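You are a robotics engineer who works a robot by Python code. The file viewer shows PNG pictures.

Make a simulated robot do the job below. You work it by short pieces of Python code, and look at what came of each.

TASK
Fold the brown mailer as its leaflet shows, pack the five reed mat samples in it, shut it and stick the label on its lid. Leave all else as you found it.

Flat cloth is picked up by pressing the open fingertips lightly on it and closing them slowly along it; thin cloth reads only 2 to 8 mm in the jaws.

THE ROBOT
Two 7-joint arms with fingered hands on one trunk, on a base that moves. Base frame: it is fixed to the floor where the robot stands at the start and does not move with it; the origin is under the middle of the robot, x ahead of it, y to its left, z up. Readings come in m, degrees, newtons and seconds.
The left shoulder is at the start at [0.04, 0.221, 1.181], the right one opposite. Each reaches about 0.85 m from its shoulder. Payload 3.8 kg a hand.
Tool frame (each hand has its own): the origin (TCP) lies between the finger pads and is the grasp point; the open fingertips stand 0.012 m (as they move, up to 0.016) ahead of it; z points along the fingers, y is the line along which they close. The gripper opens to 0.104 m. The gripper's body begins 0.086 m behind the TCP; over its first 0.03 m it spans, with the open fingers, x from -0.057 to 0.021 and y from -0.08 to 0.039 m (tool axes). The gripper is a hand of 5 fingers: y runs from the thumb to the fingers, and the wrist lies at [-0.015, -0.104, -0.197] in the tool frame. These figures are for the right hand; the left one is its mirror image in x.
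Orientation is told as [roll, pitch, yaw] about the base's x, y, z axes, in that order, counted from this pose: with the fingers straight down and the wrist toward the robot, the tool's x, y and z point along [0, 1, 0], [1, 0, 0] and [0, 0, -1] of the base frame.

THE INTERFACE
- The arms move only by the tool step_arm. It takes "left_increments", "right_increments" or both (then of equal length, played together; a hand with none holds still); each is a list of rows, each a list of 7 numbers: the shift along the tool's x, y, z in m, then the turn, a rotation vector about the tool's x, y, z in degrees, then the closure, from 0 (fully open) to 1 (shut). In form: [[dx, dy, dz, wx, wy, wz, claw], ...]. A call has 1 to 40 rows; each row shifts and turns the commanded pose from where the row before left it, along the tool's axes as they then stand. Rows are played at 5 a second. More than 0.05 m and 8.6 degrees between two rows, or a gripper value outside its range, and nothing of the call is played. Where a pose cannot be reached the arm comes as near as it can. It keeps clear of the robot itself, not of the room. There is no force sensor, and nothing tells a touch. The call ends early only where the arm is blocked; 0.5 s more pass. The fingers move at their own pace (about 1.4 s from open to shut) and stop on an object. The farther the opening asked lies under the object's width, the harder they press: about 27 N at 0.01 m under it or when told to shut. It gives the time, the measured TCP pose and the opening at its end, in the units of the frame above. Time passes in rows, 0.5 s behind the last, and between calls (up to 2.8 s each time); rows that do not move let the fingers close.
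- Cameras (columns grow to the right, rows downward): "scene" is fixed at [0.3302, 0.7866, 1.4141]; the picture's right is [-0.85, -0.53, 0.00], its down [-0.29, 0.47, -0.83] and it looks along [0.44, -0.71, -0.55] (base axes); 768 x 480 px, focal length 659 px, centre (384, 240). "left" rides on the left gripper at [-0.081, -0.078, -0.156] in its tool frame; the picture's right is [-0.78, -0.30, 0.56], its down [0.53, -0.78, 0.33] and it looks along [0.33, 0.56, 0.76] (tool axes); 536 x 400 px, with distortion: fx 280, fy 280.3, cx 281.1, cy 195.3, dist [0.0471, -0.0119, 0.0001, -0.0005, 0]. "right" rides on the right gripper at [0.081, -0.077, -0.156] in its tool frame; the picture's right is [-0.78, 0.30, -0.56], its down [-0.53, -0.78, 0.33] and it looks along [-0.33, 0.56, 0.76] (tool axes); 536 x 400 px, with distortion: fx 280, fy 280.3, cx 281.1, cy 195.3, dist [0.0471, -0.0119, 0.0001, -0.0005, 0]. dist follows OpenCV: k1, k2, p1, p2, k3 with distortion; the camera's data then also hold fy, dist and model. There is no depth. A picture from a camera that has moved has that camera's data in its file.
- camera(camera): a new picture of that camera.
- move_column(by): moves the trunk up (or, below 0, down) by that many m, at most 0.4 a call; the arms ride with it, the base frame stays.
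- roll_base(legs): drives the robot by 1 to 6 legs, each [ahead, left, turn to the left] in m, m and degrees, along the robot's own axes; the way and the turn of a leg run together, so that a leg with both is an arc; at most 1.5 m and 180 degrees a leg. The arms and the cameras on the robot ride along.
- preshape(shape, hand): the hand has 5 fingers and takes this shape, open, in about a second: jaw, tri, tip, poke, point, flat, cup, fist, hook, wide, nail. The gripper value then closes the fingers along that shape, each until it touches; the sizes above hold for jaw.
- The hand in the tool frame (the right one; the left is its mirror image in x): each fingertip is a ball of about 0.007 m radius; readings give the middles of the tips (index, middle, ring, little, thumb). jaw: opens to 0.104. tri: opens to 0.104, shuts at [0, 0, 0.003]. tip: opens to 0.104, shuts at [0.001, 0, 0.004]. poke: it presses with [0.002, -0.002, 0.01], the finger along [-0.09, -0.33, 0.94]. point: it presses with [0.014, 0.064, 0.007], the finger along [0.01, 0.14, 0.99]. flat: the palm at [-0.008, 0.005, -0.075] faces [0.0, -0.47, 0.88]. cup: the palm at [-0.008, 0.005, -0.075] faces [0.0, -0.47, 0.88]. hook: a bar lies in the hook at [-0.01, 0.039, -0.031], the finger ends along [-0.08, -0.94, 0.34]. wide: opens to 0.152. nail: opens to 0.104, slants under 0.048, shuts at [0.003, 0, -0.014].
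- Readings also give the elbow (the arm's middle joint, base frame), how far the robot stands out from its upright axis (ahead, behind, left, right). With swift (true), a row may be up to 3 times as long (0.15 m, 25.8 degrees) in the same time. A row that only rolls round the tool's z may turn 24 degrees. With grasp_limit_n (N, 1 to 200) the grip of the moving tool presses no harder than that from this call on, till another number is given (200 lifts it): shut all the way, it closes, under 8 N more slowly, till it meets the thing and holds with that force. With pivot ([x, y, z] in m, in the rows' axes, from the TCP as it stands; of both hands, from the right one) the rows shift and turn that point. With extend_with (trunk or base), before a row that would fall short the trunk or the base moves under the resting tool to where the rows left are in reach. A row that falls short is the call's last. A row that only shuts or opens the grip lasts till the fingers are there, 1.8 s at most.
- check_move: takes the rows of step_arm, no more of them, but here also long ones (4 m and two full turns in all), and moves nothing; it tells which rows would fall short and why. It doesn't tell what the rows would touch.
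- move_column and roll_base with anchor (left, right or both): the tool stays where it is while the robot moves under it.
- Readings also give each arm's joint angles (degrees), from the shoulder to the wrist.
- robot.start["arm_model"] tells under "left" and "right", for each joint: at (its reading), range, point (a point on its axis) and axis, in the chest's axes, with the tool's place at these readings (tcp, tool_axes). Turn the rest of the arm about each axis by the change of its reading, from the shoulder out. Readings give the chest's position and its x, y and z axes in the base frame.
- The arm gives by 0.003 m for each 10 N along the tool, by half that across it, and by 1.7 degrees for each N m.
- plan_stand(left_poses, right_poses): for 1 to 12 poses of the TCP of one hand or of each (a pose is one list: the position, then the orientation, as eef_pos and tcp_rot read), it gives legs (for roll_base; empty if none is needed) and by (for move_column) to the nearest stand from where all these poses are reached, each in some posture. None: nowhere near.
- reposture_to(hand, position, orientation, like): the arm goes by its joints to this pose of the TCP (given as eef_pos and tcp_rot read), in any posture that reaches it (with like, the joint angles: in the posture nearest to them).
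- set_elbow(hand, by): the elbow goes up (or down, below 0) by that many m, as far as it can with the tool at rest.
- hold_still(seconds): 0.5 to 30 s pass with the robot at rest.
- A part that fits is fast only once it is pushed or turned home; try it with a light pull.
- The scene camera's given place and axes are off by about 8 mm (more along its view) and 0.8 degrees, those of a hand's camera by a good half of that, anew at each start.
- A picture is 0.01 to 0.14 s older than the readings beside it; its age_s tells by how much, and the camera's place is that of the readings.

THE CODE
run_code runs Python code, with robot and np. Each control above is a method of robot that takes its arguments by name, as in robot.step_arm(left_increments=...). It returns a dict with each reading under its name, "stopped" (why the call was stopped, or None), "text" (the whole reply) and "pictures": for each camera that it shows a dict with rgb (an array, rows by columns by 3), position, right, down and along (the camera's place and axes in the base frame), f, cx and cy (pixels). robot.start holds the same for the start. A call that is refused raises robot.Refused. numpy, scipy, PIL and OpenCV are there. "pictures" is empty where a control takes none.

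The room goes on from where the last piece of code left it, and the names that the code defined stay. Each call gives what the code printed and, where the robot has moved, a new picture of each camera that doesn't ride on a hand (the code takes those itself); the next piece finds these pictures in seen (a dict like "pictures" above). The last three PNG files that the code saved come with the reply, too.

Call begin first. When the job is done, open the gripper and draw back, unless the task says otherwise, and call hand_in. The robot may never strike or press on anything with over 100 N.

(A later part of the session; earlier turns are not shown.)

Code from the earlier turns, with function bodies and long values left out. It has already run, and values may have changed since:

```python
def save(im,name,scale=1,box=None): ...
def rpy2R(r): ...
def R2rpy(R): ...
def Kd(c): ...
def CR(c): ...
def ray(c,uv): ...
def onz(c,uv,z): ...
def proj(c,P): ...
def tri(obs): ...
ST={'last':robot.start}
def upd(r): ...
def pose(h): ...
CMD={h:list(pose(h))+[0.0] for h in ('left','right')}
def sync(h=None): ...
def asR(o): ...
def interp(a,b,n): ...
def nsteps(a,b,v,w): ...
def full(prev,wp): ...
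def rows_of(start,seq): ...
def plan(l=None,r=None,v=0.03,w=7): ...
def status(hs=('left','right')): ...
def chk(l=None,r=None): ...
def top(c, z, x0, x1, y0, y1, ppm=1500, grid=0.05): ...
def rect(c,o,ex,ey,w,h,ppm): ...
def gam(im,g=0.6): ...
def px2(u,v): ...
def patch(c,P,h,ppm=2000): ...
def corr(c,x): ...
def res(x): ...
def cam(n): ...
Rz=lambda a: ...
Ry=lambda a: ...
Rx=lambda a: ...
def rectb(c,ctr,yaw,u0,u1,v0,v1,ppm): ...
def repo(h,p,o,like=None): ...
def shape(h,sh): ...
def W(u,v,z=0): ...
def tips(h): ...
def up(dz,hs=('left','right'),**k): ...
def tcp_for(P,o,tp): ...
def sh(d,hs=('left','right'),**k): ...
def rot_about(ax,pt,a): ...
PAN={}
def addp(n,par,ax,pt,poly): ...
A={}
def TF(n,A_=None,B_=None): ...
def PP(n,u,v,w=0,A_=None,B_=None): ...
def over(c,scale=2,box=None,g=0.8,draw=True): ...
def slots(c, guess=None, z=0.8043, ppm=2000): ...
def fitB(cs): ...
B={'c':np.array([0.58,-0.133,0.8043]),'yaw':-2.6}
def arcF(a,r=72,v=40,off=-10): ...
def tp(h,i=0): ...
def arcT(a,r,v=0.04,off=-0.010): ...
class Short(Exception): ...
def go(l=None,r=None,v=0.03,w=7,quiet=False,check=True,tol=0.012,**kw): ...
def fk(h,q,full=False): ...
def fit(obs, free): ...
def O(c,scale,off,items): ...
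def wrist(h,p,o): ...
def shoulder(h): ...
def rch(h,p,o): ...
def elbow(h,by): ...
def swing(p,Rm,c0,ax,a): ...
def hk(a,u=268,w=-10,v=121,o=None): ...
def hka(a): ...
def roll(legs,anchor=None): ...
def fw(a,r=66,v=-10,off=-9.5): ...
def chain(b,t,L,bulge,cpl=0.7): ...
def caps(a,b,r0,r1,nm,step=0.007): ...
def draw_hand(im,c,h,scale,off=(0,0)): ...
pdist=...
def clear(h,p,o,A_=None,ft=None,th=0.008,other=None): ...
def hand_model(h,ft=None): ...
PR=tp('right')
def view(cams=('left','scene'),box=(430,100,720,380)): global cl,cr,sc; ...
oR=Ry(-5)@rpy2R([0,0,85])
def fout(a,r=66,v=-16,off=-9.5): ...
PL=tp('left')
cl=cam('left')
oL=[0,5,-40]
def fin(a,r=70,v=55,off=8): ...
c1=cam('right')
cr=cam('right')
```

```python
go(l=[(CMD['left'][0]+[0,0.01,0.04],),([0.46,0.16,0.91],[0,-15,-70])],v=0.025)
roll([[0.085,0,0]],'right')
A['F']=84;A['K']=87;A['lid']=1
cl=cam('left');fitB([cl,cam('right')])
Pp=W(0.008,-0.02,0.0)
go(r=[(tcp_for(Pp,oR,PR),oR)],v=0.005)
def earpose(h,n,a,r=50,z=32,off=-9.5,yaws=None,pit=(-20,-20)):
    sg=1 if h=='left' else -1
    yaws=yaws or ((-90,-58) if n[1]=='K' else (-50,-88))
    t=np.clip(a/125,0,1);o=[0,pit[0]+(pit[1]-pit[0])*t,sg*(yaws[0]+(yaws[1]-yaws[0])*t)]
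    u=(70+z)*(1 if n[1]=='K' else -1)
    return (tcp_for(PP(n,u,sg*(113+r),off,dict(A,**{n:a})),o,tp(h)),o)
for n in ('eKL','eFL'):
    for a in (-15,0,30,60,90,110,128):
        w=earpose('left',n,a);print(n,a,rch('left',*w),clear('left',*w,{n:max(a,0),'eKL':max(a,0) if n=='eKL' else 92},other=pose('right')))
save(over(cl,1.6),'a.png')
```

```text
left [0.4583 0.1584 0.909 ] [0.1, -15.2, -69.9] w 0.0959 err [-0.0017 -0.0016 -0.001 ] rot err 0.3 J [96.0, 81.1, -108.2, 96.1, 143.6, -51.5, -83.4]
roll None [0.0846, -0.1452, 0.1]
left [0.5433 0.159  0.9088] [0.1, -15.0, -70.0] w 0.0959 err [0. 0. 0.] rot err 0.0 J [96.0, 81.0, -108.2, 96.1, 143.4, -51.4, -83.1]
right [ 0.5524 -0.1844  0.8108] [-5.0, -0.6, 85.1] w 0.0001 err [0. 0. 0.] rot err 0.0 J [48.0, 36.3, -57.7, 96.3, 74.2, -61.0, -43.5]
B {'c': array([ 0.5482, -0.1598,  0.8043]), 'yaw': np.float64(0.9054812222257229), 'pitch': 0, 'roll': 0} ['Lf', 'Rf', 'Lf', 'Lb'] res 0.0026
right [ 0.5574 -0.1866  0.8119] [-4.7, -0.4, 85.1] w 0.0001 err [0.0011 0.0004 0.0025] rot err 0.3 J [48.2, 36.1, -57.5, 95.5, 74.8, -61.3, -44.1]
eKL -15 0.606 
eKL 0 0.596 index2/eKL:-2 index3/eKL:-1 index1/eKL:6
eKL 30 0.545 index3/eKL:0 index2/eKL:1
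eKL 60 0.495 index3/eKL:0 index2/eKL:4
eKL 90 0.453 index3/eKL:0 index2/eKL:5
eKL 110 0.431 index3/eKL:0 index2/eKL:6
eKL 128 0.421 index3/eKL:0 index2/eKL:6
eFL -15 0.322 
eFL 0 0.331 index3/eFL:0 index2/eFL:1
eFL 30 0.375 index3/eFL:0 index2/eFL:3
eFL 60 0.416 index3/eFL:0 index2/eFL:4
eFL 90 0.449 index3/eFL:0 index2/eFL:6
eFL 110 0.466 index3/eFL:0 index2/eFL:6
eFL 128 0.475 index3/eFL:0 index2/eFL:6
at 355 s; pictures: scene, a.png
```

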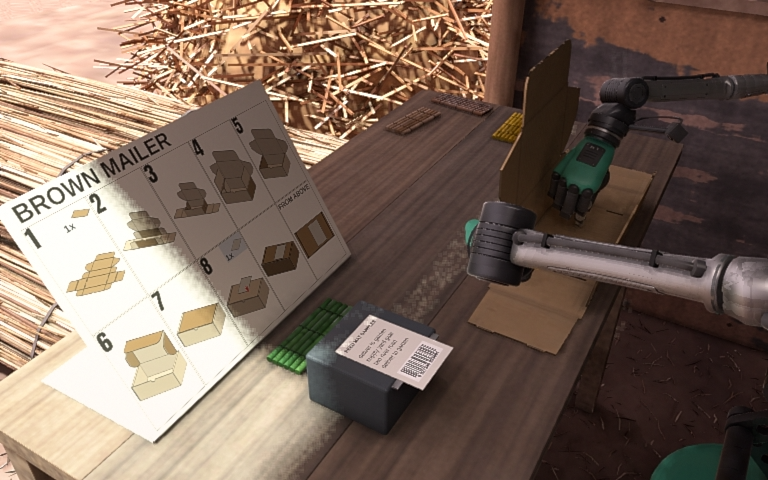

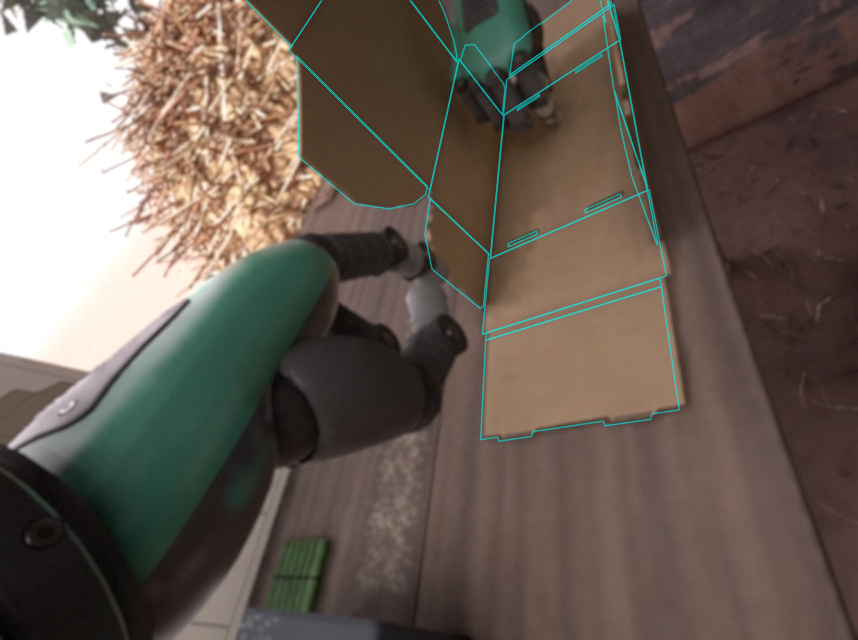

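```python
go(r=[(tcp_for(Pp+[0,0,-0.002],oR,PR),oR)],v=0.005,quiet=True)
n='eKL';E=lambda a,**k:earpose('left',n,a,yaws=(-85,-58),**k)
go(l=[(E(-6,r=95)[0]+[0,0,0.02],E(0)[1]),E(-6,r=90),E(-10)],v=0.02)
go(l=[E(a) for a in range(0,71,10)],v=0.01)
A[n]=70;view()
```

```text
left [0.6444 0.064  0.8129] [0.0, -19.9, -85.0] w 0.0959 err [-0.0004  0.0019 -0.0001] rot err 0.1 J [67.4, 41.6, -78.1, 51.0, 139.0, -68.3, -99.0]
left [0.5677 0.0406 0.816 ] [0.0, -19.8, -70.0] w 0.0 err [ 0.0002  0.0006 -0.0002] rot err 0.2 J [58.2, 64.1, -78.2, 92.4, 135.2, -37.3, -82.0]
at 362 s; pictures: scene, a.png
```

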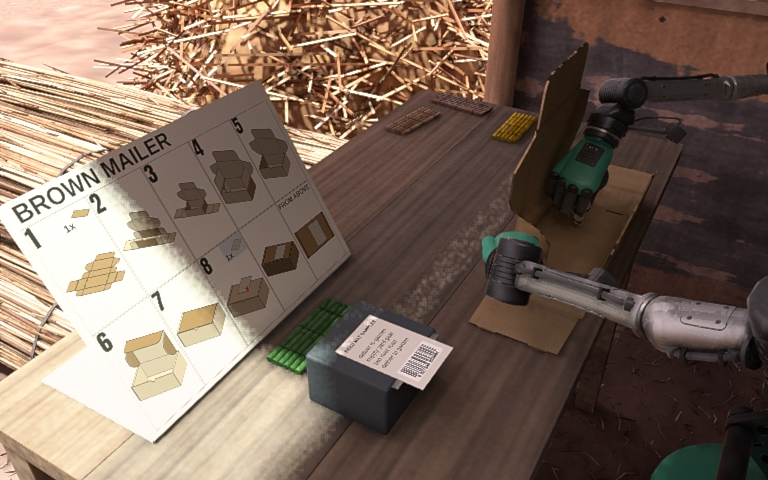

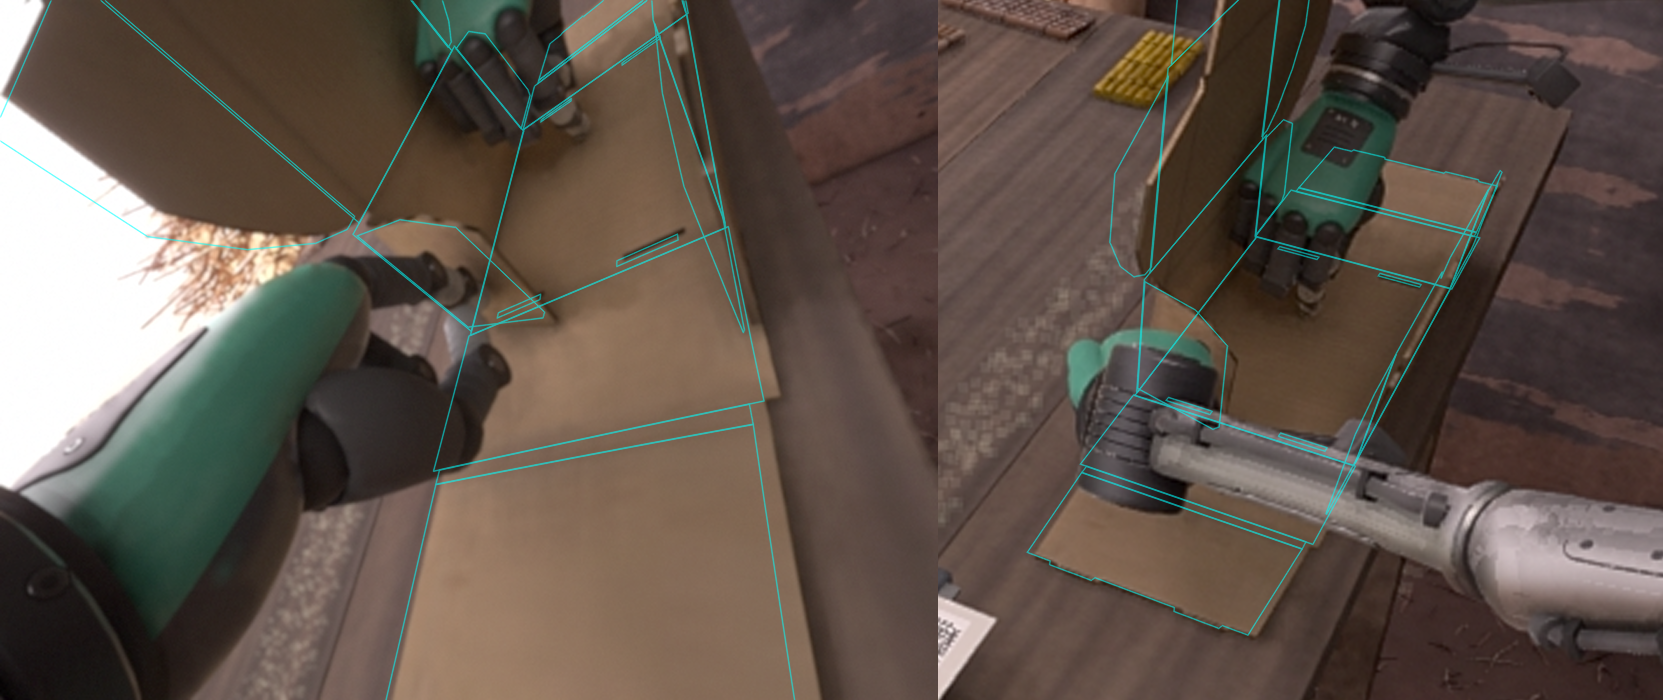

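```python
go(l=[E(a) for a in range(78,135,8)],v=0.01)
A[n]=130;c1=cam('left');a1=over(c1,2,(150,0,480,300))
upd(robot.hold_still(seconds=10))
go(l=[E(a) for a in range(124,60,-10)]+[E(60,off=-25)],v=0.012)
A[n]=92;cl=cam('left');cr=cam('right');save(np.hstack([a1,over(cl,2,(150,0,480,300)),over(cr,2,(200,0,450,300))]),'a.png')
```

```text
left [ 0.5562 -0.0165  0.8173] [-0.2, -20.1, -58.1] w 0.096 err [-0.0004  0.0001  0.0004] rot err 0.3 J [67.8, 64.1, -93.8, 105.7, 115.8, -13.7, -52.3]
left [0.582  0.0617 0.8175] [0.1, -20.2, -72.3] w 0.096 err [0.0004 0.0005 0.001 ] rot err 0.3 J [56.9, 61.8, -74.3, 85.2, 136.7, -44.8, -86.4]
at 376 s; pictures: scene, a.png
```

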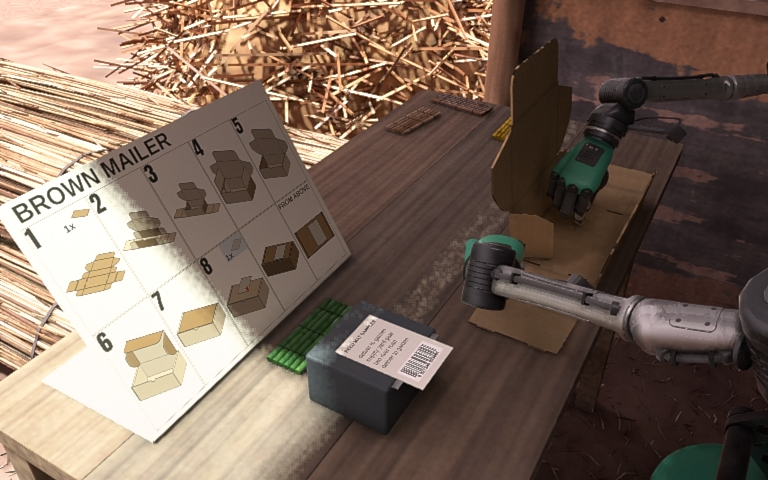

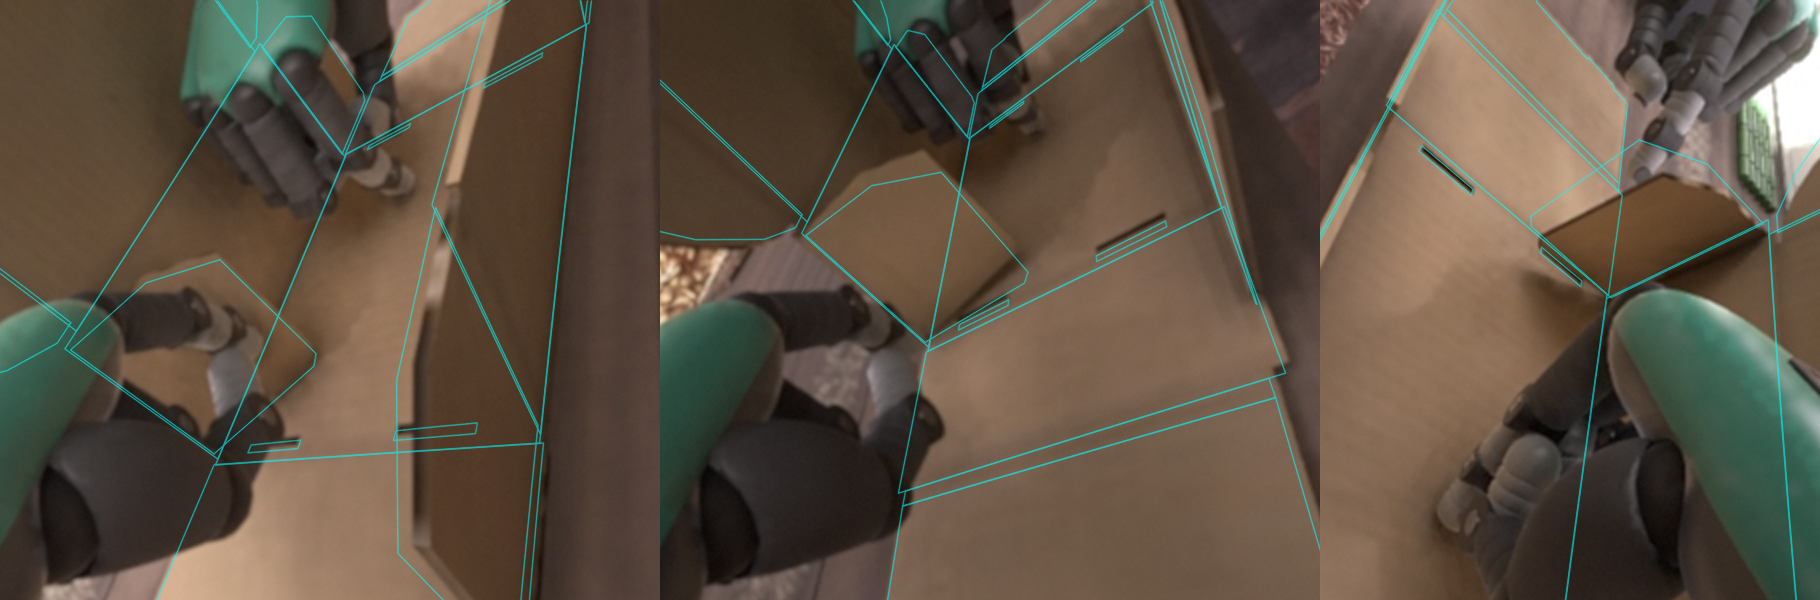

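```python
A['eKL']=104;A['K']=84;A['F']=86
n='eFL';E=lambda a,**k:earpose('left',n,a,**k)
go(l=[(CMD['left'][0]+[-0.02,0.05,0.01],),(E(-22,r=100)[0]+[0.0,0.0,0.02],E(0)[1]),E(-22,r=80),E(-20)],v=0.02)
go(l=[E(a) for a in list(range(-10,121,10))],v=0.01)
A[n]=116;c1=cam('left');a1=over(c1,2,(200,0,536,330))
upd(robot.hold_still(seconds=10))
go(l=[E(a) for a in range(110,60,-10)]+[E(65,off=-30)],v=0.012)
A[n]=92;cl=cam('left');cr=cam('right');save(np.hstack([a1,over(cl,2,(200,0,536,330)),over(cr,2,(170,0,450,330))]),'a.png')
```

```text
left [0.42   0.0522 0.8138] [0.1, -19.6, -50.2] w 0.096 err [-0.0001  0.0024  0.0008] rot err 0.4 J [104.2, 91.9, -145.1, 129.7, 165.0, -1.4, -110.3]
left [ 0.5339 -0.0023  0.8193] [-0.3, -20.3, -86.2] w 0.096 err [0.0012 0.0016 0.0011] rot err 0.4 J [75.4, 59.5, -98.8, 91.9, 146.4, -44.1, -94.6]
left [0.4995 0.0643 0.8154] [-0.2, -20.2, -69.9] w 0.0961 err [0.0006 0.0005 0.0007] rot err 0.3 J [65.7, 76.8, -93.5, 105.1, 147.5, -31.7, -94.1]
at 397 s; pictures: scene, a.png
```

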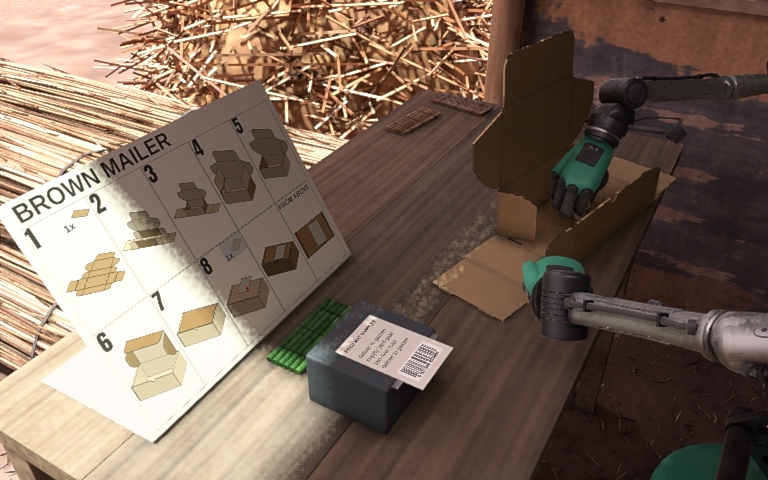

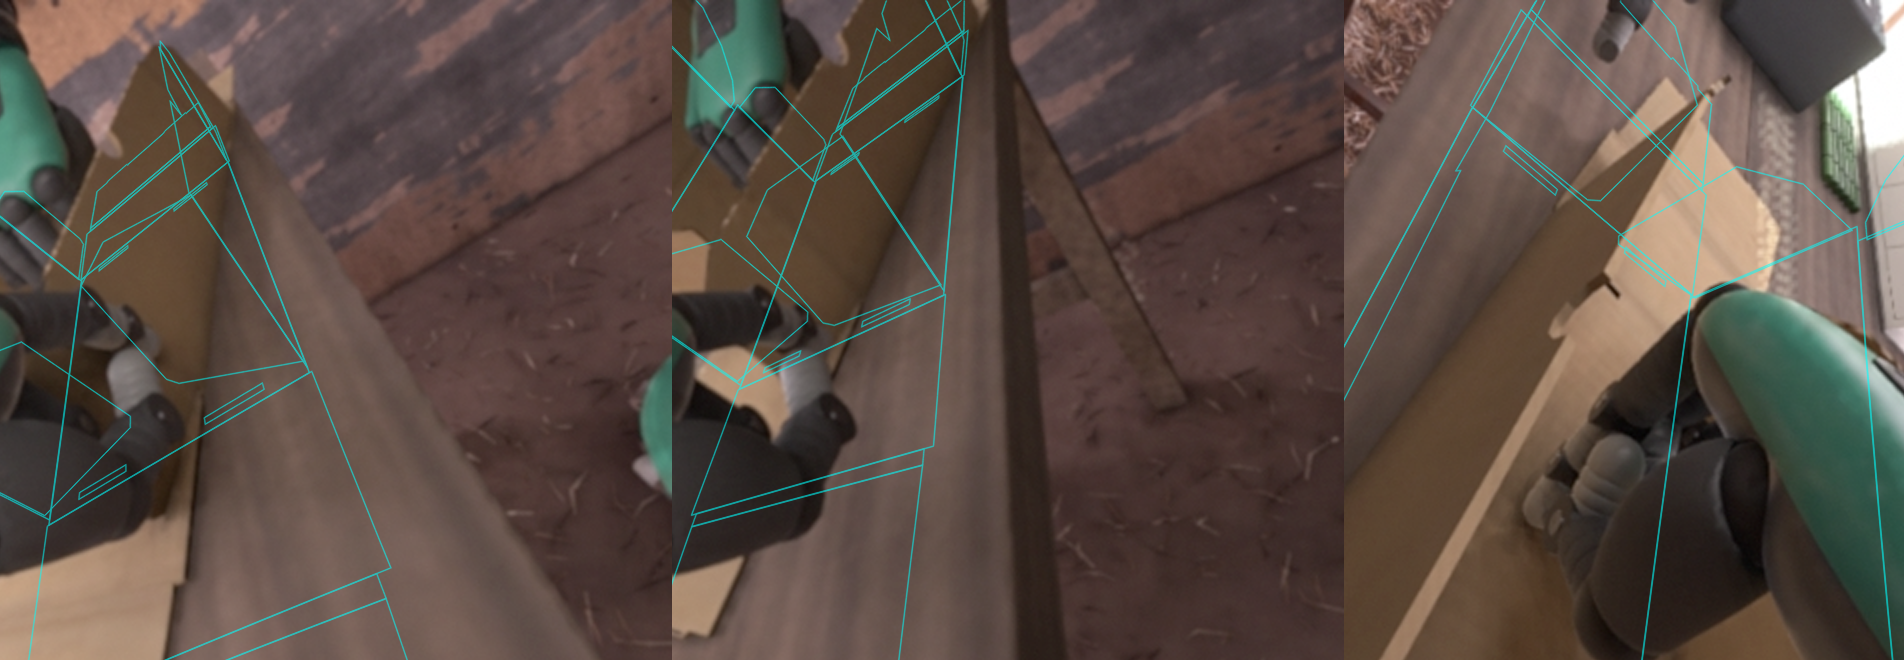

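```python
go(l=[(CMD['left'][0]+[-0.03,0.03,0.04],),([0.50,0.10,0.90],[0,-5,-55])],v=0.025)
B['yaw']=-18;B['c'][:2]=[0.562,-0.15];A['eFL']=10;A['F']=100
cl=cam('left');sc=cam('scene')
save(np.hstack([over(cl,2,draw=False),over(sc,2.5,(420,20,720,340),draw=False)]),'a.png')
```

```text
left [0.5005 0.1001 0.8995] [0.1, -4.9, -55.1] w 0.0961 err [ 0.0005  0.0001 -0.0005] rot err 0.2 J [75.2, 86.8, -85.9, 120.9, 102.0, -38.3, -32.7]
at 399 s; pictures: scene, a.png
```

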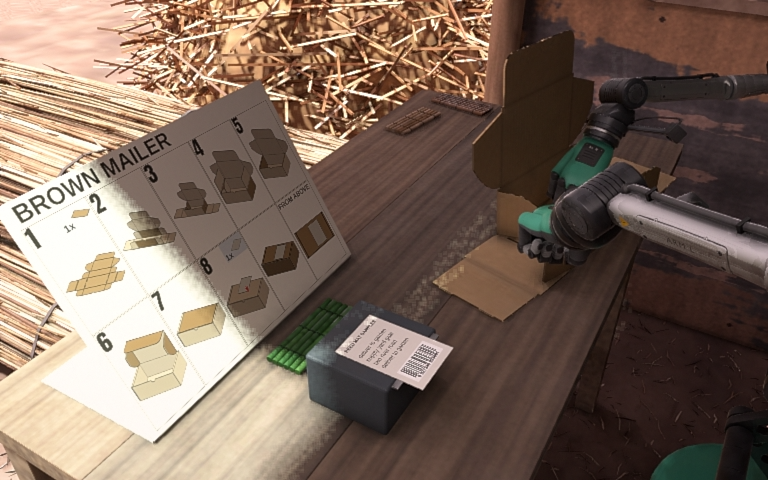

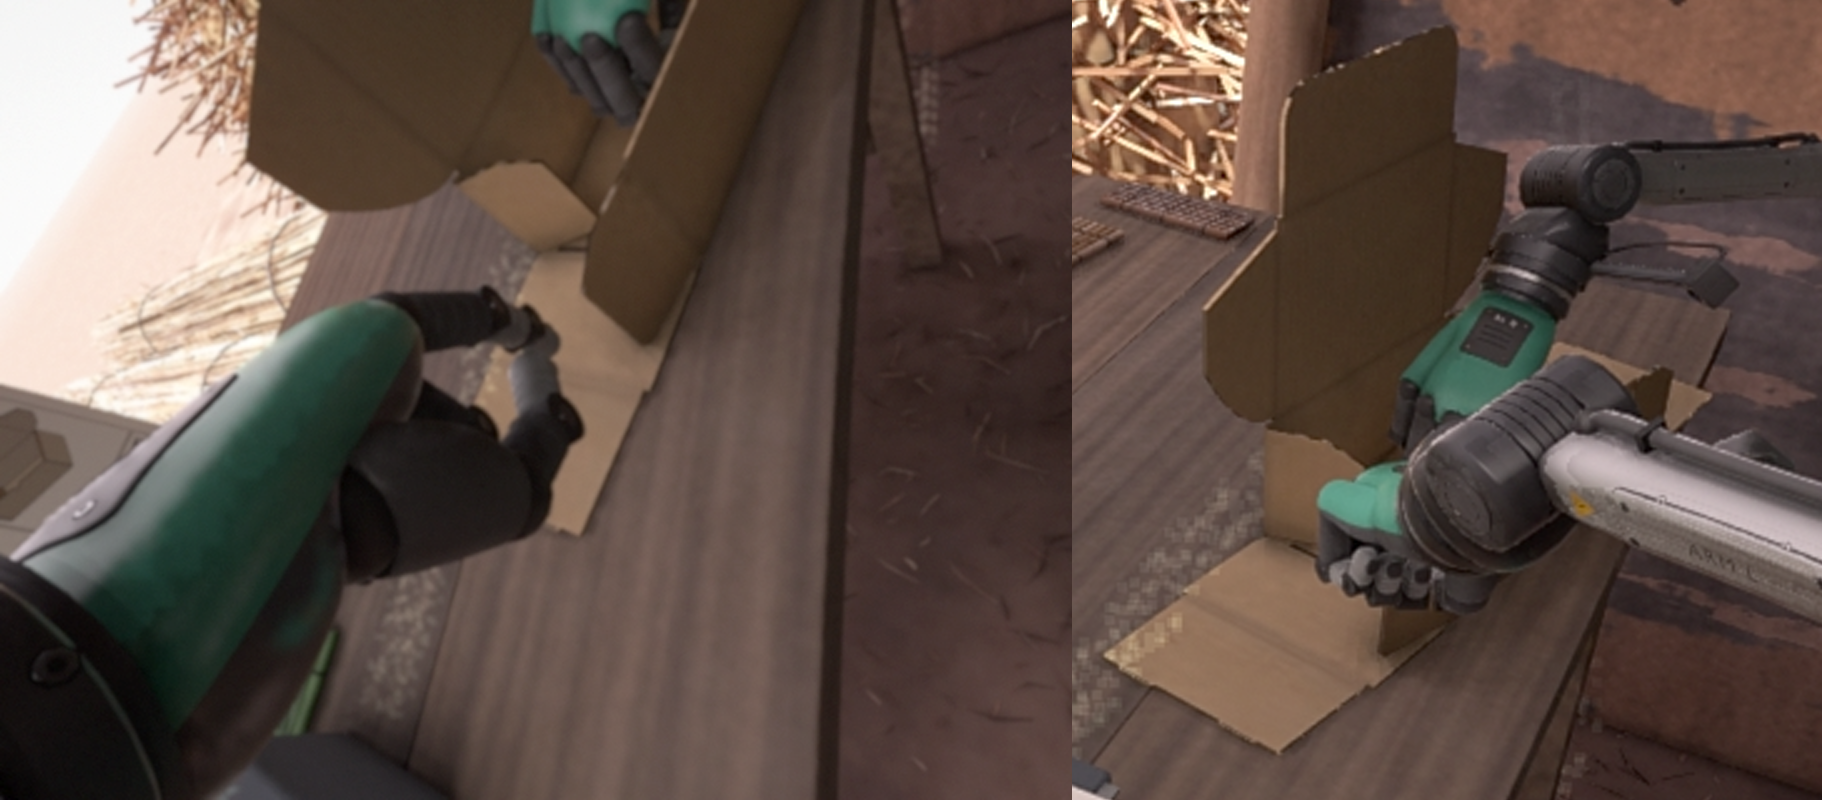

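```python
ob=O(cl,2,(0,0),[('IL',-64,289,581,535),('SL',-71,200,651,390),('DL',212,179,246,162),('eKL',135.5,178.5,541,163),('eFL',-136,178.5,584,293),('F',-153,114,617,190),('lid',155,105,456,172)])
ob+=O(sc,2.5,(420,20),[('IL',-64,289,1280-1072,752),('IL',64,289,1104-1072,657),('DL',255,179,1205-1072,311),('lid',288.5,105,1277-1072,217),('DR',255,-179,1506-1072,153),('IR',-64,-289,1711-1072,394),('eKL',135.5,178.5,1362-1072,465)])
fit(ob,['x','y','yaw','K','lid','F','eFL','eKL'])
status(['right']);print(np.linalg.inv(TF('base'))@np.r_[tips('right')[0],1])
p=CMD['right'][0]
for w in [(p+[0,0,0.02],oR),(p+[-0.01,0,0.10],oR),(p+[-0.06,-0.03,0.13],[0,0,50])]: print(clear('right',*w))
go(r=[(p+[0,0,0.02],),(p+[-0.01,0,0.10],),(p+[-0.06,-0.03,0.135],[0,0,50]),([0.47,-0.2,0.96],[0,0,0])],l=[([0.50,0.16,0.92],[0,-5,-55])],v=0.02)
shape('right','jaw');go(r=[(None,None,0.6)],quiet=True)
view(('right','scene'))
```

```text
{'x': 57.01, 'y': -19.35, 'yaw': -11.43, 'K': 83.58, 'lid': 1.77, 'F': 97.63, 'eFL': 3.35, 'eKL': 103.92} res [ 1.3  0.5 47.6  0.4  1.3 13.4  0.9  1.3  1.2  1.3  0.4  1.5  1.4  1.1]
right [ 0.5564 -0.1851  0.8114] [-4.8, -0.6, 85.0] w 0.0001 err [0.0001 0.0019 0.004 ] rot err 0.2 J [48.4, 36.0, -57.7, 95.2, 74.9, -60.9, -44.3]
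[-0.0179 -0.0022  0.0082  1.    ]



left [0.5008 0.161  0.9204] [0.1, -5.0, -55.2] w 0.0961 err [0.0008 0.001  0.0004] rot err 0.2 J [75.6, 92.8, -83.2, 115.9, 114.9, -44.0, -47.3]
right [ 0.471  -0.1994  0.96  ] [0.3, 0.0, -0.3] w 0.0001 err [0.001  0.0006 0.    ] rot err 0.4 J [51.1, 33.7, -56.6, 136.7, 26.6, -109.8, 69.8]
at 407 s; pictures: scene, a.png
```

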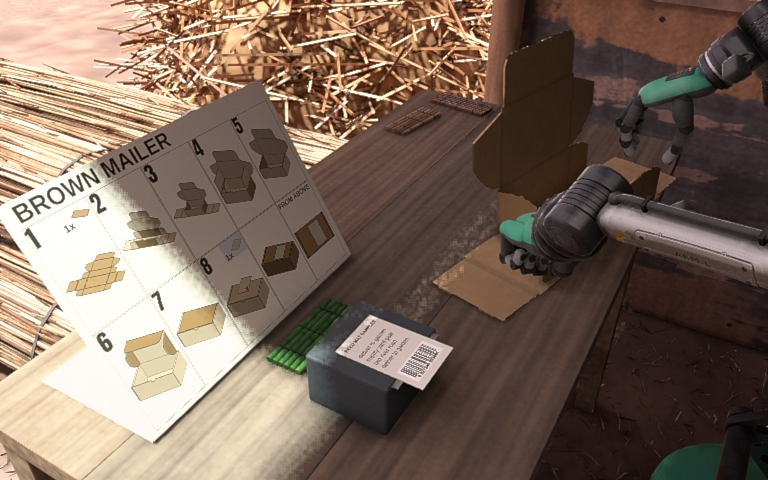

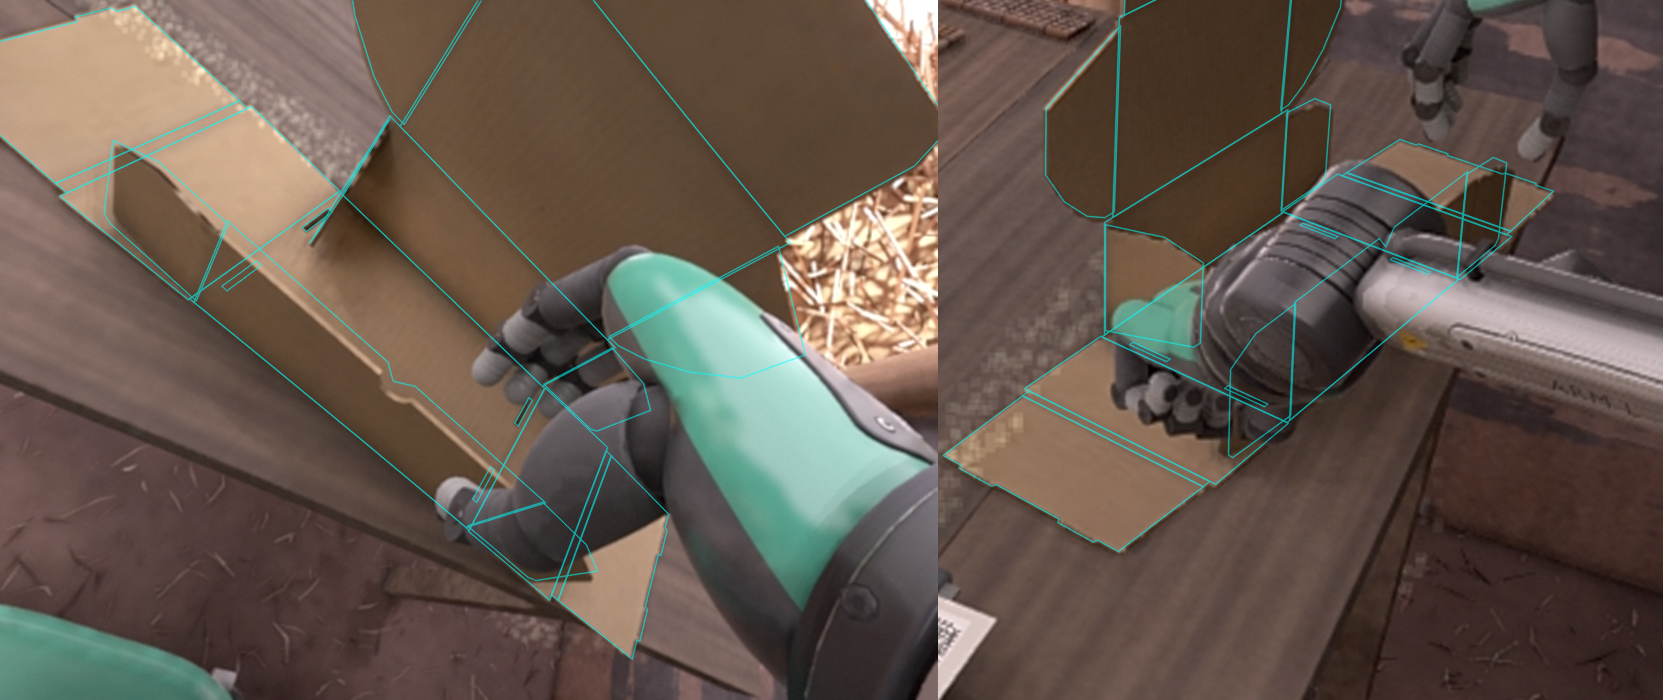

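```python
A['F']=93;A['eFL']=12
def wallgrip(v,r=60,pit=-8,F=None,B_=None):
    AA=dict(A,F=A['F'] if F is None else F);Bq=B if B_ is None else B_
    return (PP('F',-70-r,v,-1.2,AA,Bq),[0,pit,Bq['yaw']])
g=wallgrip(48)
go(r=[(g[0]+[0,0,0.06],g[1]),g],v=0.02)
go(r=[(None,None,0.85),(None,None,1.0)],grasp_limit_n=22)
print(ST['last']['right_fingertips'])
B2=dict(B,c=np.array([0.552,-0.155,0.8043]),yaw=0.0)
g2=wallgrip(48,F=88,B_=B2)
go(r=[(g2[0]+[0,0,0.0005],g2[1])],v=0.008,w=2)
B.update(B2);A['F']=88
view(('left','right'))
```

```text
right [ 0.516  -0.1326  0.8646] [-0.1, -7.9, -11.5] w 0.0408 err [0.0031 0.0003 0.0003] rot err 0.2 J [49.7, 20.2, -74.4, 115.6, 2.8, -104.0, 83.6]
right [ 0.5159 -0.1325  0.8645] [0.0, -7.9, -11.4] w 0.0014 err [0.003  0.0004 0.0002] rot err 0.1 J [49.7, 20.3, -74.4, 115.7, 2.8, -103.9, 83.6]
[[0.0056, 0.0037, 0.0031], [-0.0109, 0.0026, 0.0029], [-0.0273, 0.0022, -0.0005], [-0.0426, 0.0015, -0.0125], [0.0009, -0.0082, 0.0014]]
right [ 0.48   -0.1066  0.8659] [-0.1, -8.2, 0.0] w 0.0007 err [0.0013 0.0004 0.0012] rot err 0.2 J [50.0, 21.2, -78.6, 120.7, 3.0, -100.0, 79.9]
at 413 s; pictures: scene, a.png
```

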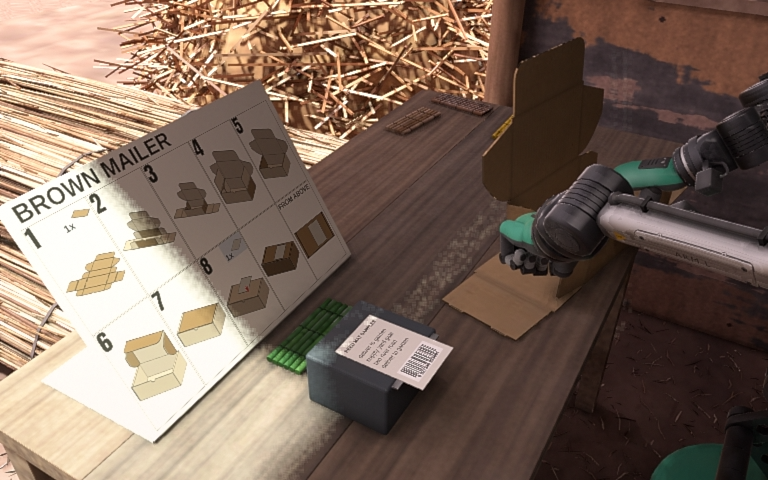

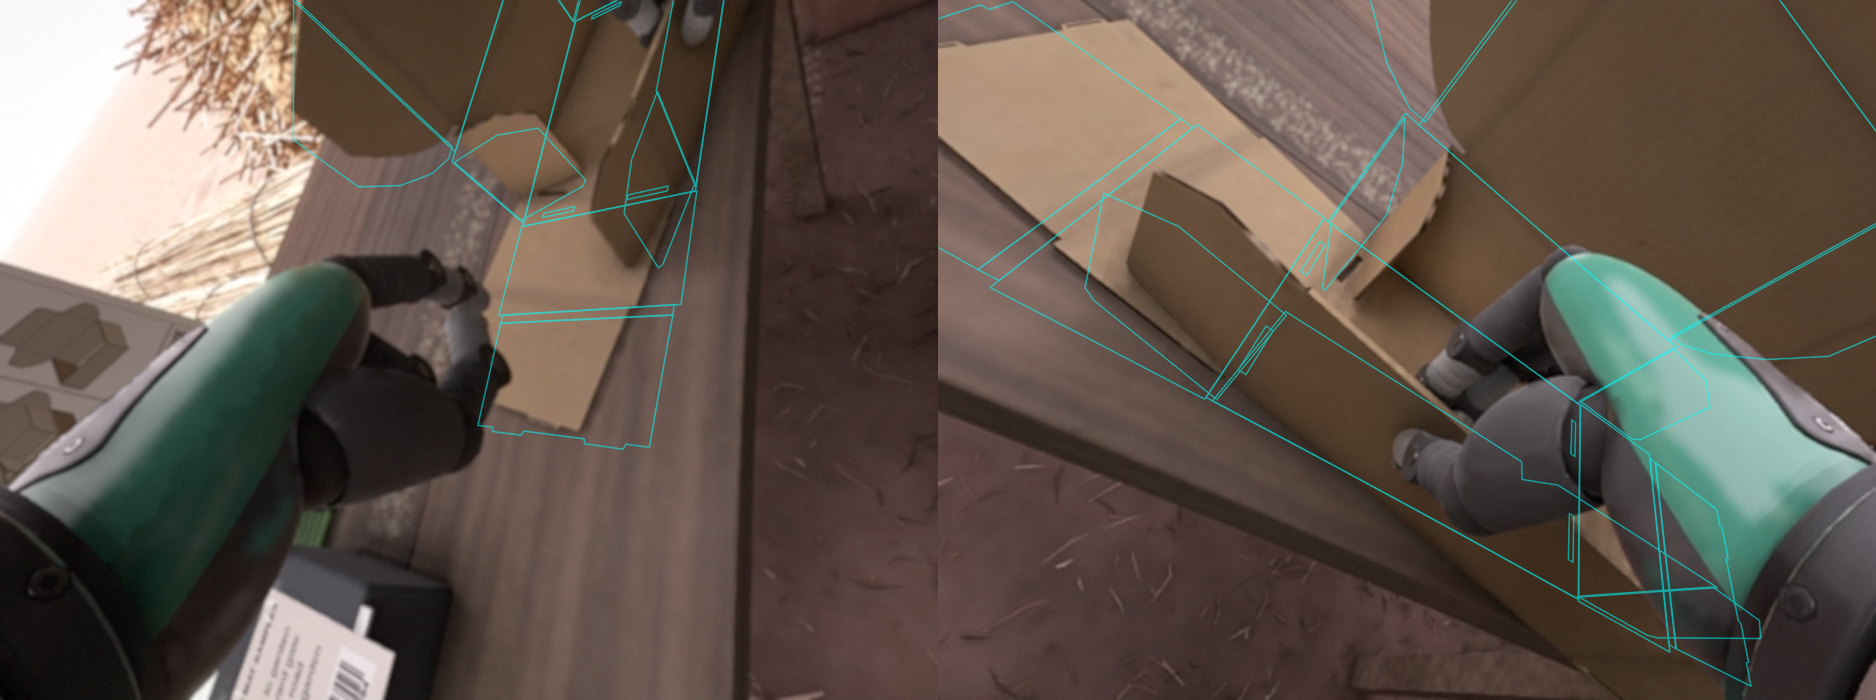

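```python
ob=O(cl,1.75,(0,0),[('IL',-64,289,580,430),('SL',-71,200,628,310),('eKL',135.5,178.5,535,114),('base',36.5,110,552,192),('lid',155,105,456,127),('eFL',-77,178.5,631,267)])
ob+=O(cr,1.75,(0,0),[('SL',-71,200,1056-938,243),('IL',64,289,1133-938,20),('eFL',-136,178.5,1155-938,175),('eFL',-77,178.5,1128-938,268),('lid',155,105,1462-938,150),('eKL',77,178.5,1357-938,295)])
fit(ob,['x','y','yaw','K','F','eFL','eKL'])
print(np.linalg.inv(TF('F'))@np.r_[pose('right')[0],1])
go(r=[(CMD['right'][0]+[-0.002,0,-0.005],[0,-8,-8])],v=0.003,w=3)
def earpose(h,n,a,r=50,z=32,off=-9.5,yaws=None,pit=(-20,-20)):
    sg=1 if h=='left' else -1
    yaws=yaws or ((-85,-58) if n[1]=='K' else (-50,-88))
    t=np.clip(a/125,0,1);o=[0,pit[0]+(pit[1]-pit[0])*t,sg*(yaws[0]+(yaws[1]-yaws[0])*t)+B['yaw']*0.7]
    u=(70+z)*(1 if n[1]=='K' else -1)
    return (tcp_for(PP(n,u,sg*(113+r),off,dict(A,**{n:a})),o,tp(h)),o)
n='eFL';E=lambda a,**k:earpose('left',n,a,r=54,z=36,**k)
for a in (-5,45,90,120): print(rch('left',*E(a)),clear('left',*E(a),{n:max(a,12)},other=pose('right')),'|',clear('right',*pose('right'),{n:a}))
go(l=[(E(-12)[0]+[-0.02,0.03,0.04],E(0)[1]),E(-12)],v=0.02)
go(l=[E(a) for a in range(0,46,9)],v=0.008)
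A[n]=45;view(('left','right'))
```

```text
{'x': 54.55, 'y': -16.78, 'yaw': -10.16, 'K': 85.3, 'F': 89.7, 'eFL': 6.13, 'eKL': 104.83} res [1.2 5.7 0.8 1.2 2.4 1.  2.1 2.9 4.1 3.4 1.1 1.4]
[-0.1316  0.0487 -0.005   1.    ]
right [ 0.479  -0.107   0.8644] [0.0, -8.3, -7.8] w 0.0006 err [0.0023 0.     0.0047] rot err 0.4 J [48.6, 17.4, -78.2, 118.1, 0.1, -106.2, 84.3]
0.373  | ring3/F:-7 middle3/F:-7 little3/F:-6 index3/F:-6 little2/F:3 index2/F:3 ring2/F:5
0.447 index3/eFL:0 index2/eFL:6 | ring3/F:-7 middle3/F:-7 little3/F:-6 index3/F:-6 little2/F:3 index2/F:3 ring2/F:5
0.497 index3/eFL:0 index2/eFL:6 | ring3/F:-7 middle3/F:-7 little3/F:-6 index3/F:-6 little2/F:3 index2/F:3 ring2/F:5
0.517 index3/eFL:0 index2/eFL:5 | ring3/F:-7 middle3/F:-7 little3/F:-6 index3/F:-6 little2/F:3 index2/F:3 ring2/F:5
left [0.4662 0.0692 0.8181] [-0.2, -19.8, -57.1] w 0.0961 err [ 0.0018  0.0022 -0.0005] rot err 0.3 J [68.3, 86.3, -101.7, 118.7, 150.5, -15.1, -93.3]
left [0.5304 0.055  0.8175] [0.1, -19.9, -70.7] w 0.0 err [ 0.0017 -0.0003 -0.0014] rot err 0.2 J [74.2, 71.3, -100.3, 99.7, 149.4, -33.0, -93.3]
at 421 s; pictures: scene, a.png
```

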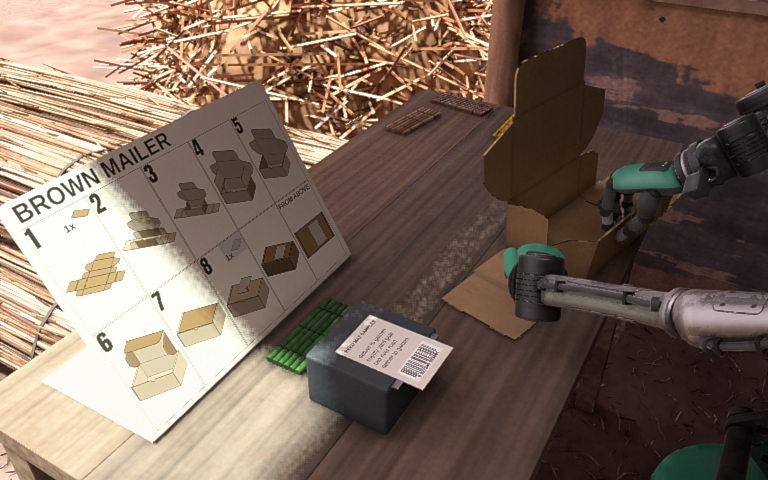

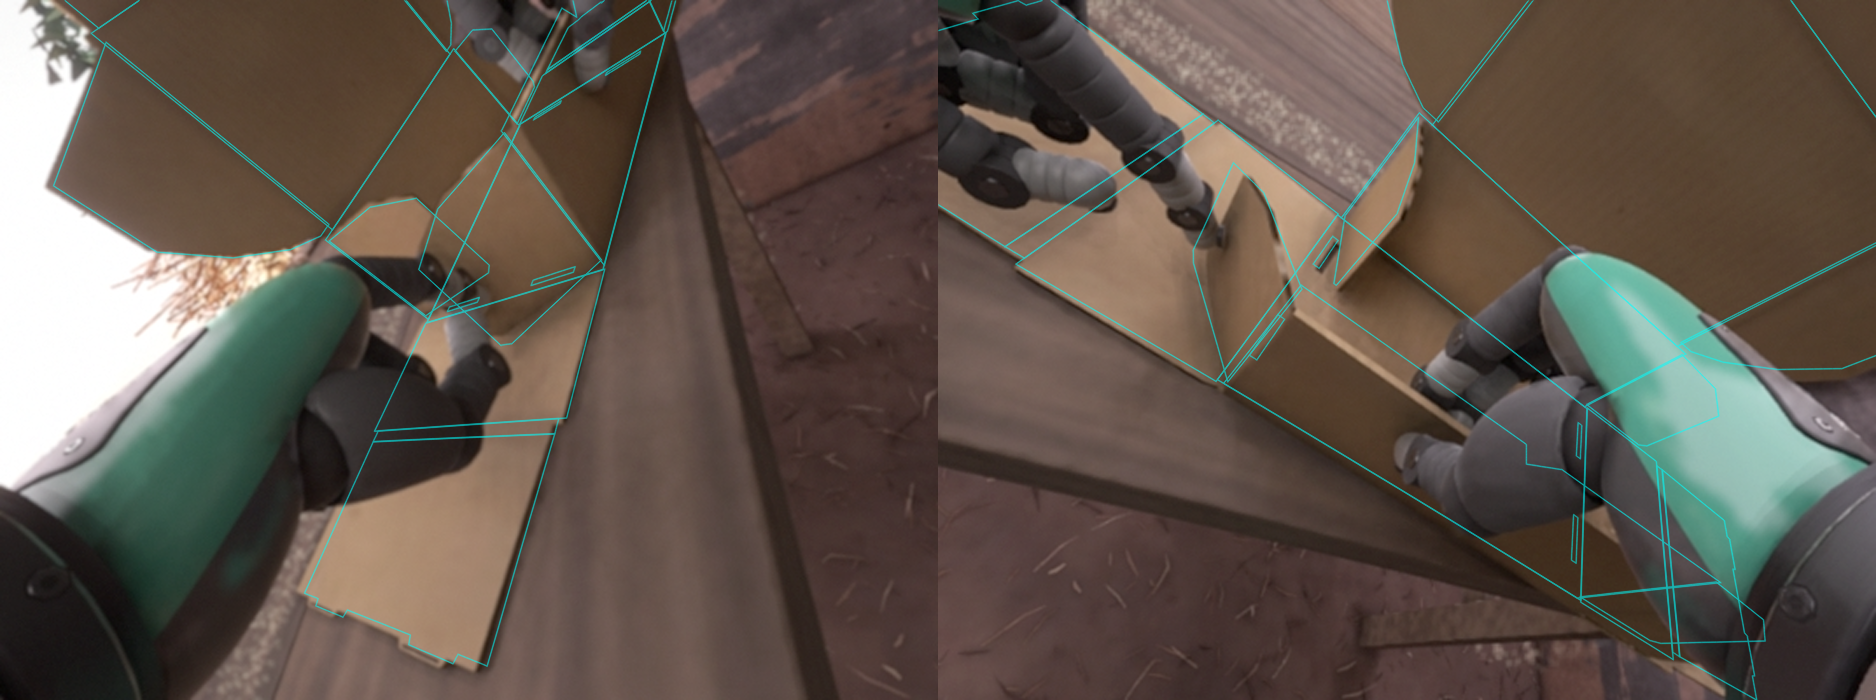

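```python
go(l=[E(a) for a in range(54,118,9)],v=0.008)
A[n]=117;c1=cam('right');a1=over(c1,2,(60,40,400,300))
upd(robot.hold_still(seconds=10))
go(l=[E(a) for a in range(110,60,-10)]+[E(65,off=-30)],v=0.012)
A[n]=92;cl=cam('left');cr=cam('right');save(np.hstack([a1,over(cl,2,(150,0,430,260)),over(cr,2,(60,40,400,300))]),'a.png')
```

```text
left [ 0.5611 -0.01    0.8177] [0.2, -20.0, -92.9] w 0.0 err [ 0.0004  0.0012 -0.001 ] rot err 0.2 J [71.7, 51.0, -91.5, 79.7, 142.6, -54.8, -95.9]
left [0.5421 0.0574 0.8189] [-0.2, -20.2, -77.2] w 0.0 err [ 0.001  -0.001   0.0001] rot err 0.5 J [68.7, 67.1, -91.4, 92.0, 146.2, -43.3, -94.1]
at 436 s; pictures: scene, a.png
```

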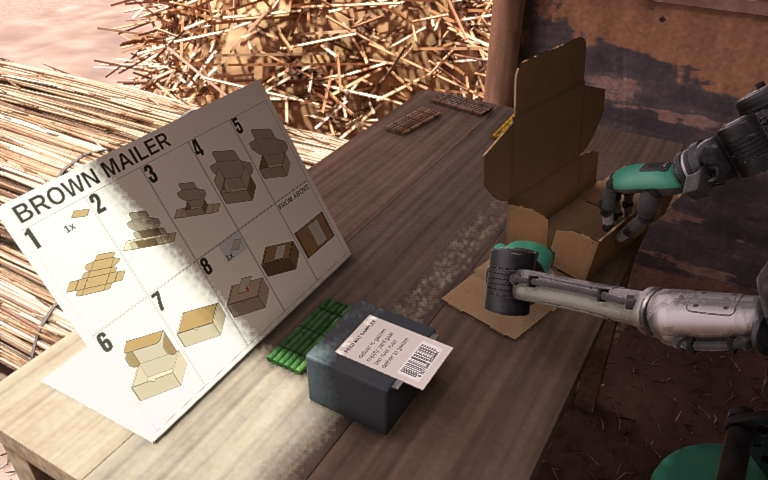

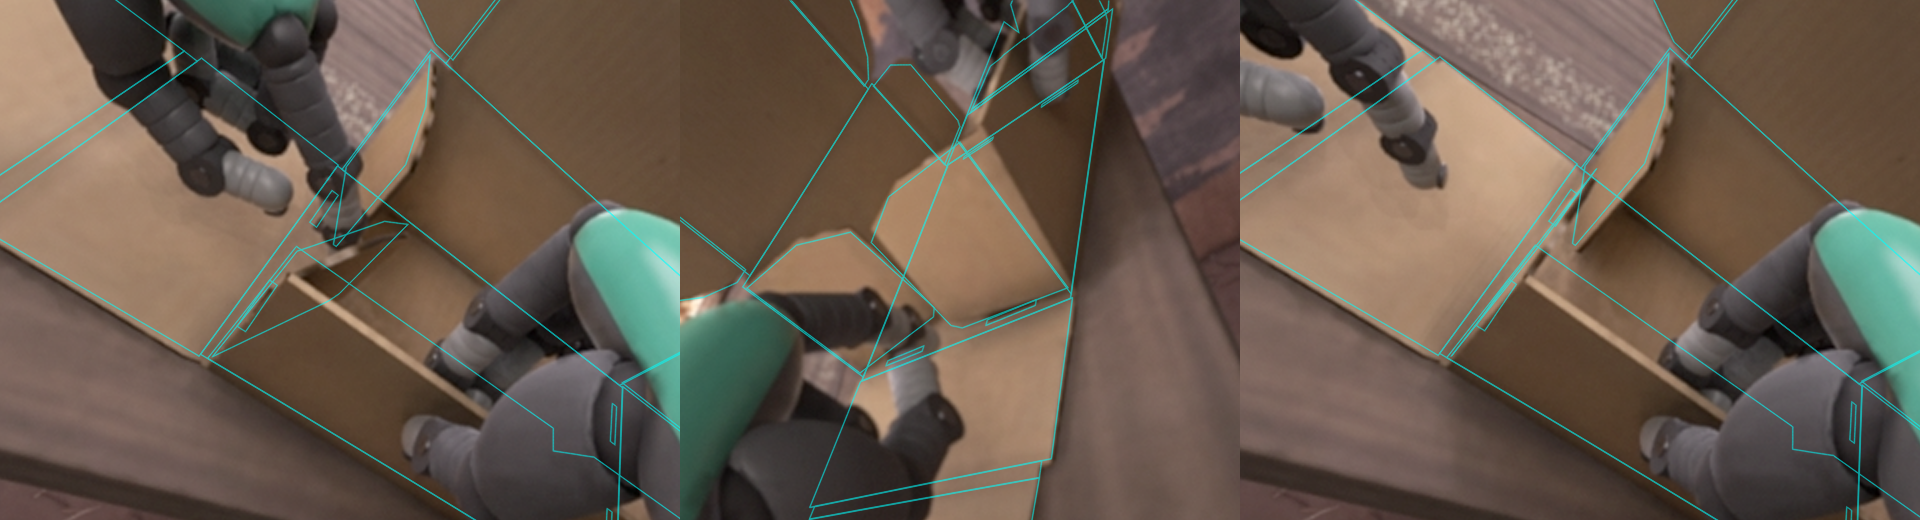

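```python
A['F']=85;A['eKL']=105
PL=tp('left');oL=[0,12,-70]
def ein(a,r=42,z=63,off=8): return (tcp_for(PP('eKL',70+z,113+r,off,dict(A,eKL=a)),oL,PL),oL)
for a in (120,105,88): print(rch('left',*ein(a)),clear('left',*ein(a),{'eKL':min(a,105)},other=pose('right')))
w=ein(122);print(clear('left',w[0]+[0,0,0.04],oL,other=pose('right')))
```

```text
0.474 palm/DL:-11 little1/DL:-7 little2/DL:-7 ring1/DL:4 ring2/DL:7
0.469 palm/DL:-5 little1/DL:-1 little2/DL:-1 index3/eKL:1 index2/eKL:5
0.467 palm/DL:-2 index3/eKL:1 little1/DL:3 little2/DL:3 index2/eKL:5
little1/DL:-6 little2/DL:-6 palm/DL:-5 ring1/DL:5
at 436 s; pictures: none, as the robot has not moved
```

```python
def clr(h,p,o,A_=None,HM=None,other=None,allow=(),extra=None):
    P,r,nm=HM or hand_model(h);Q=np.array(p)+P@asR(o).T;nm=np.array(nm)
    AA=dict(A);AA.update(A_ or {});best=(9,'')
    def add(n,d):
        nonlocal best
        d=d.copy()
        for a,b in allow:
            if b==n or b=='*': d[np.char.startswith(nm,a)]=9
        i=d.argmin()
        if d[i]<best[0]: best=(float(d[i]),nm[i]+'/'+n)
    for n in PAN:
        if n[0]!='s': add(n,pdist(Q,n,AA)-r)
    add('table',np.where(Q[:,0]+r>0.447-0.035*Q[:,1],Q[:,2]-r-0.802,9))
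    add('disp',np.linalg.norm(np.maximum(0,np.abs(Q-[0.66,0.29,0.84])-[0.09,0.065,0.04]),axis=1)-r)
    if other is not None: add('HAND',(np.linalg.norm(Q[:,None]-other[0],axis=-1)-other[1]).min(1)-r-0.008)
    return best
def spheres(h,p=None,o=None,ft=None):
    P,r,_=hand_model(h,ft)
    if p is None: p,o=pose(h)
    return np.array(p)+P@asR(o).T,r
def search(h,keys,rolls,pits,yaws,allow=(),other=None,ft=None,tip=0,top=4,lim=(0.29,0.595)):
    # keys: list of (tip position, angle overrides)
    HM=hand_model(h,ft);t=np.array((ST['last'][h+'_fingertips'] if ft is None else ft)[tip]) if tip is not None else np.zeros(3);out=[]
    for ro in rolls:
        for pi in pits:
            for ya in yaws:
                o=[ro,pi,ya];rs=[rch(h,tcp_for(P,o,t),o) for P,_ in keys]
                if min(rs)<lim[0] or max(rs)>lim[1]: continue
                c=min(clr(h,tcp_for(P,o,t),o,a,HM,other,allow) for P,a in keys)
                out.append((round(c[0]*1000),c[1],o,min(rs),max(rs)))
    out.sort(key=lambda x:-x[0])
    for x in out[:top]: print(x)
    return out
tipin=lambda a:PP('eKL',70+63,113+42,8,dict(A,eKL=a))
out=search('left',[(tipin(120)+[0,0,0.04],{}),(tipin(120),{}),(tipin(88),{'eKL':88})],[-10,0,10],[-5,10],[-70,-55,-40,-25],allow=[('index3','eKL'),('index2','eKL')],other=spheres('right'))
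oL=out[0][2]
if out[0][0]>=4:
    go(l=[(CMD['left'][0]+[-0.01,0.0,0.08],),(ein(120)[0]+[0,0,0.04],oL),ein(120)],v=0.02)
    go(l=[ein(a) for a in (110,100,94,89)],v=0.006)
    go(l=[ein(100),(ein(100)[0]+[0,0,0.04],),(ein(100)[0]+[-0.02,0.08,0.05],)],v=0.015)
    A['eKL']=90;view(('left','right'))
```

```text
(18, 'thumb3/eKL', [0, 10, -25], 0.383, 0.393)
(16, 'thumb3/eKL', [-10, 10, -25], 0.393, 0.402)
(16, 'thumb3/eKL', [0, 10, -40], 0.404, 0.412)
(15, 'cam/HAND', [10, 10, -40], 0.385, 0.396)
left [ 0.5552 -0.0517  0.8807] [-0.2, 9.8, -25.3] w 0.0959 err [0.0021 0.0008 0.0002] rot err 0.4 J [97.1, 47.0, -106.1, 113.1, 63.6, -56.3, 50.1]
left [ 0.5486 -0.0303  0.8812] [-0.1, 10.2, -25.2] w 0.0959 err [ 0.0014  0.0001 -0.0001] rot err 0.3 J [97.4, 51.2, -106.2, 115.2, 64.0, -56.2, 47.6]
left [0.5291 0.0431 0.9309] [-0.1, 10.1, -25.2] w 0.0959 err [ 0.0012  0.0017 -0.0002] rot err 0.2 J [101.3, 67.1, -103.0, 122.4, 72.3, -59.2, 35.0]
at 444 s; pictures: scene, a.png
```

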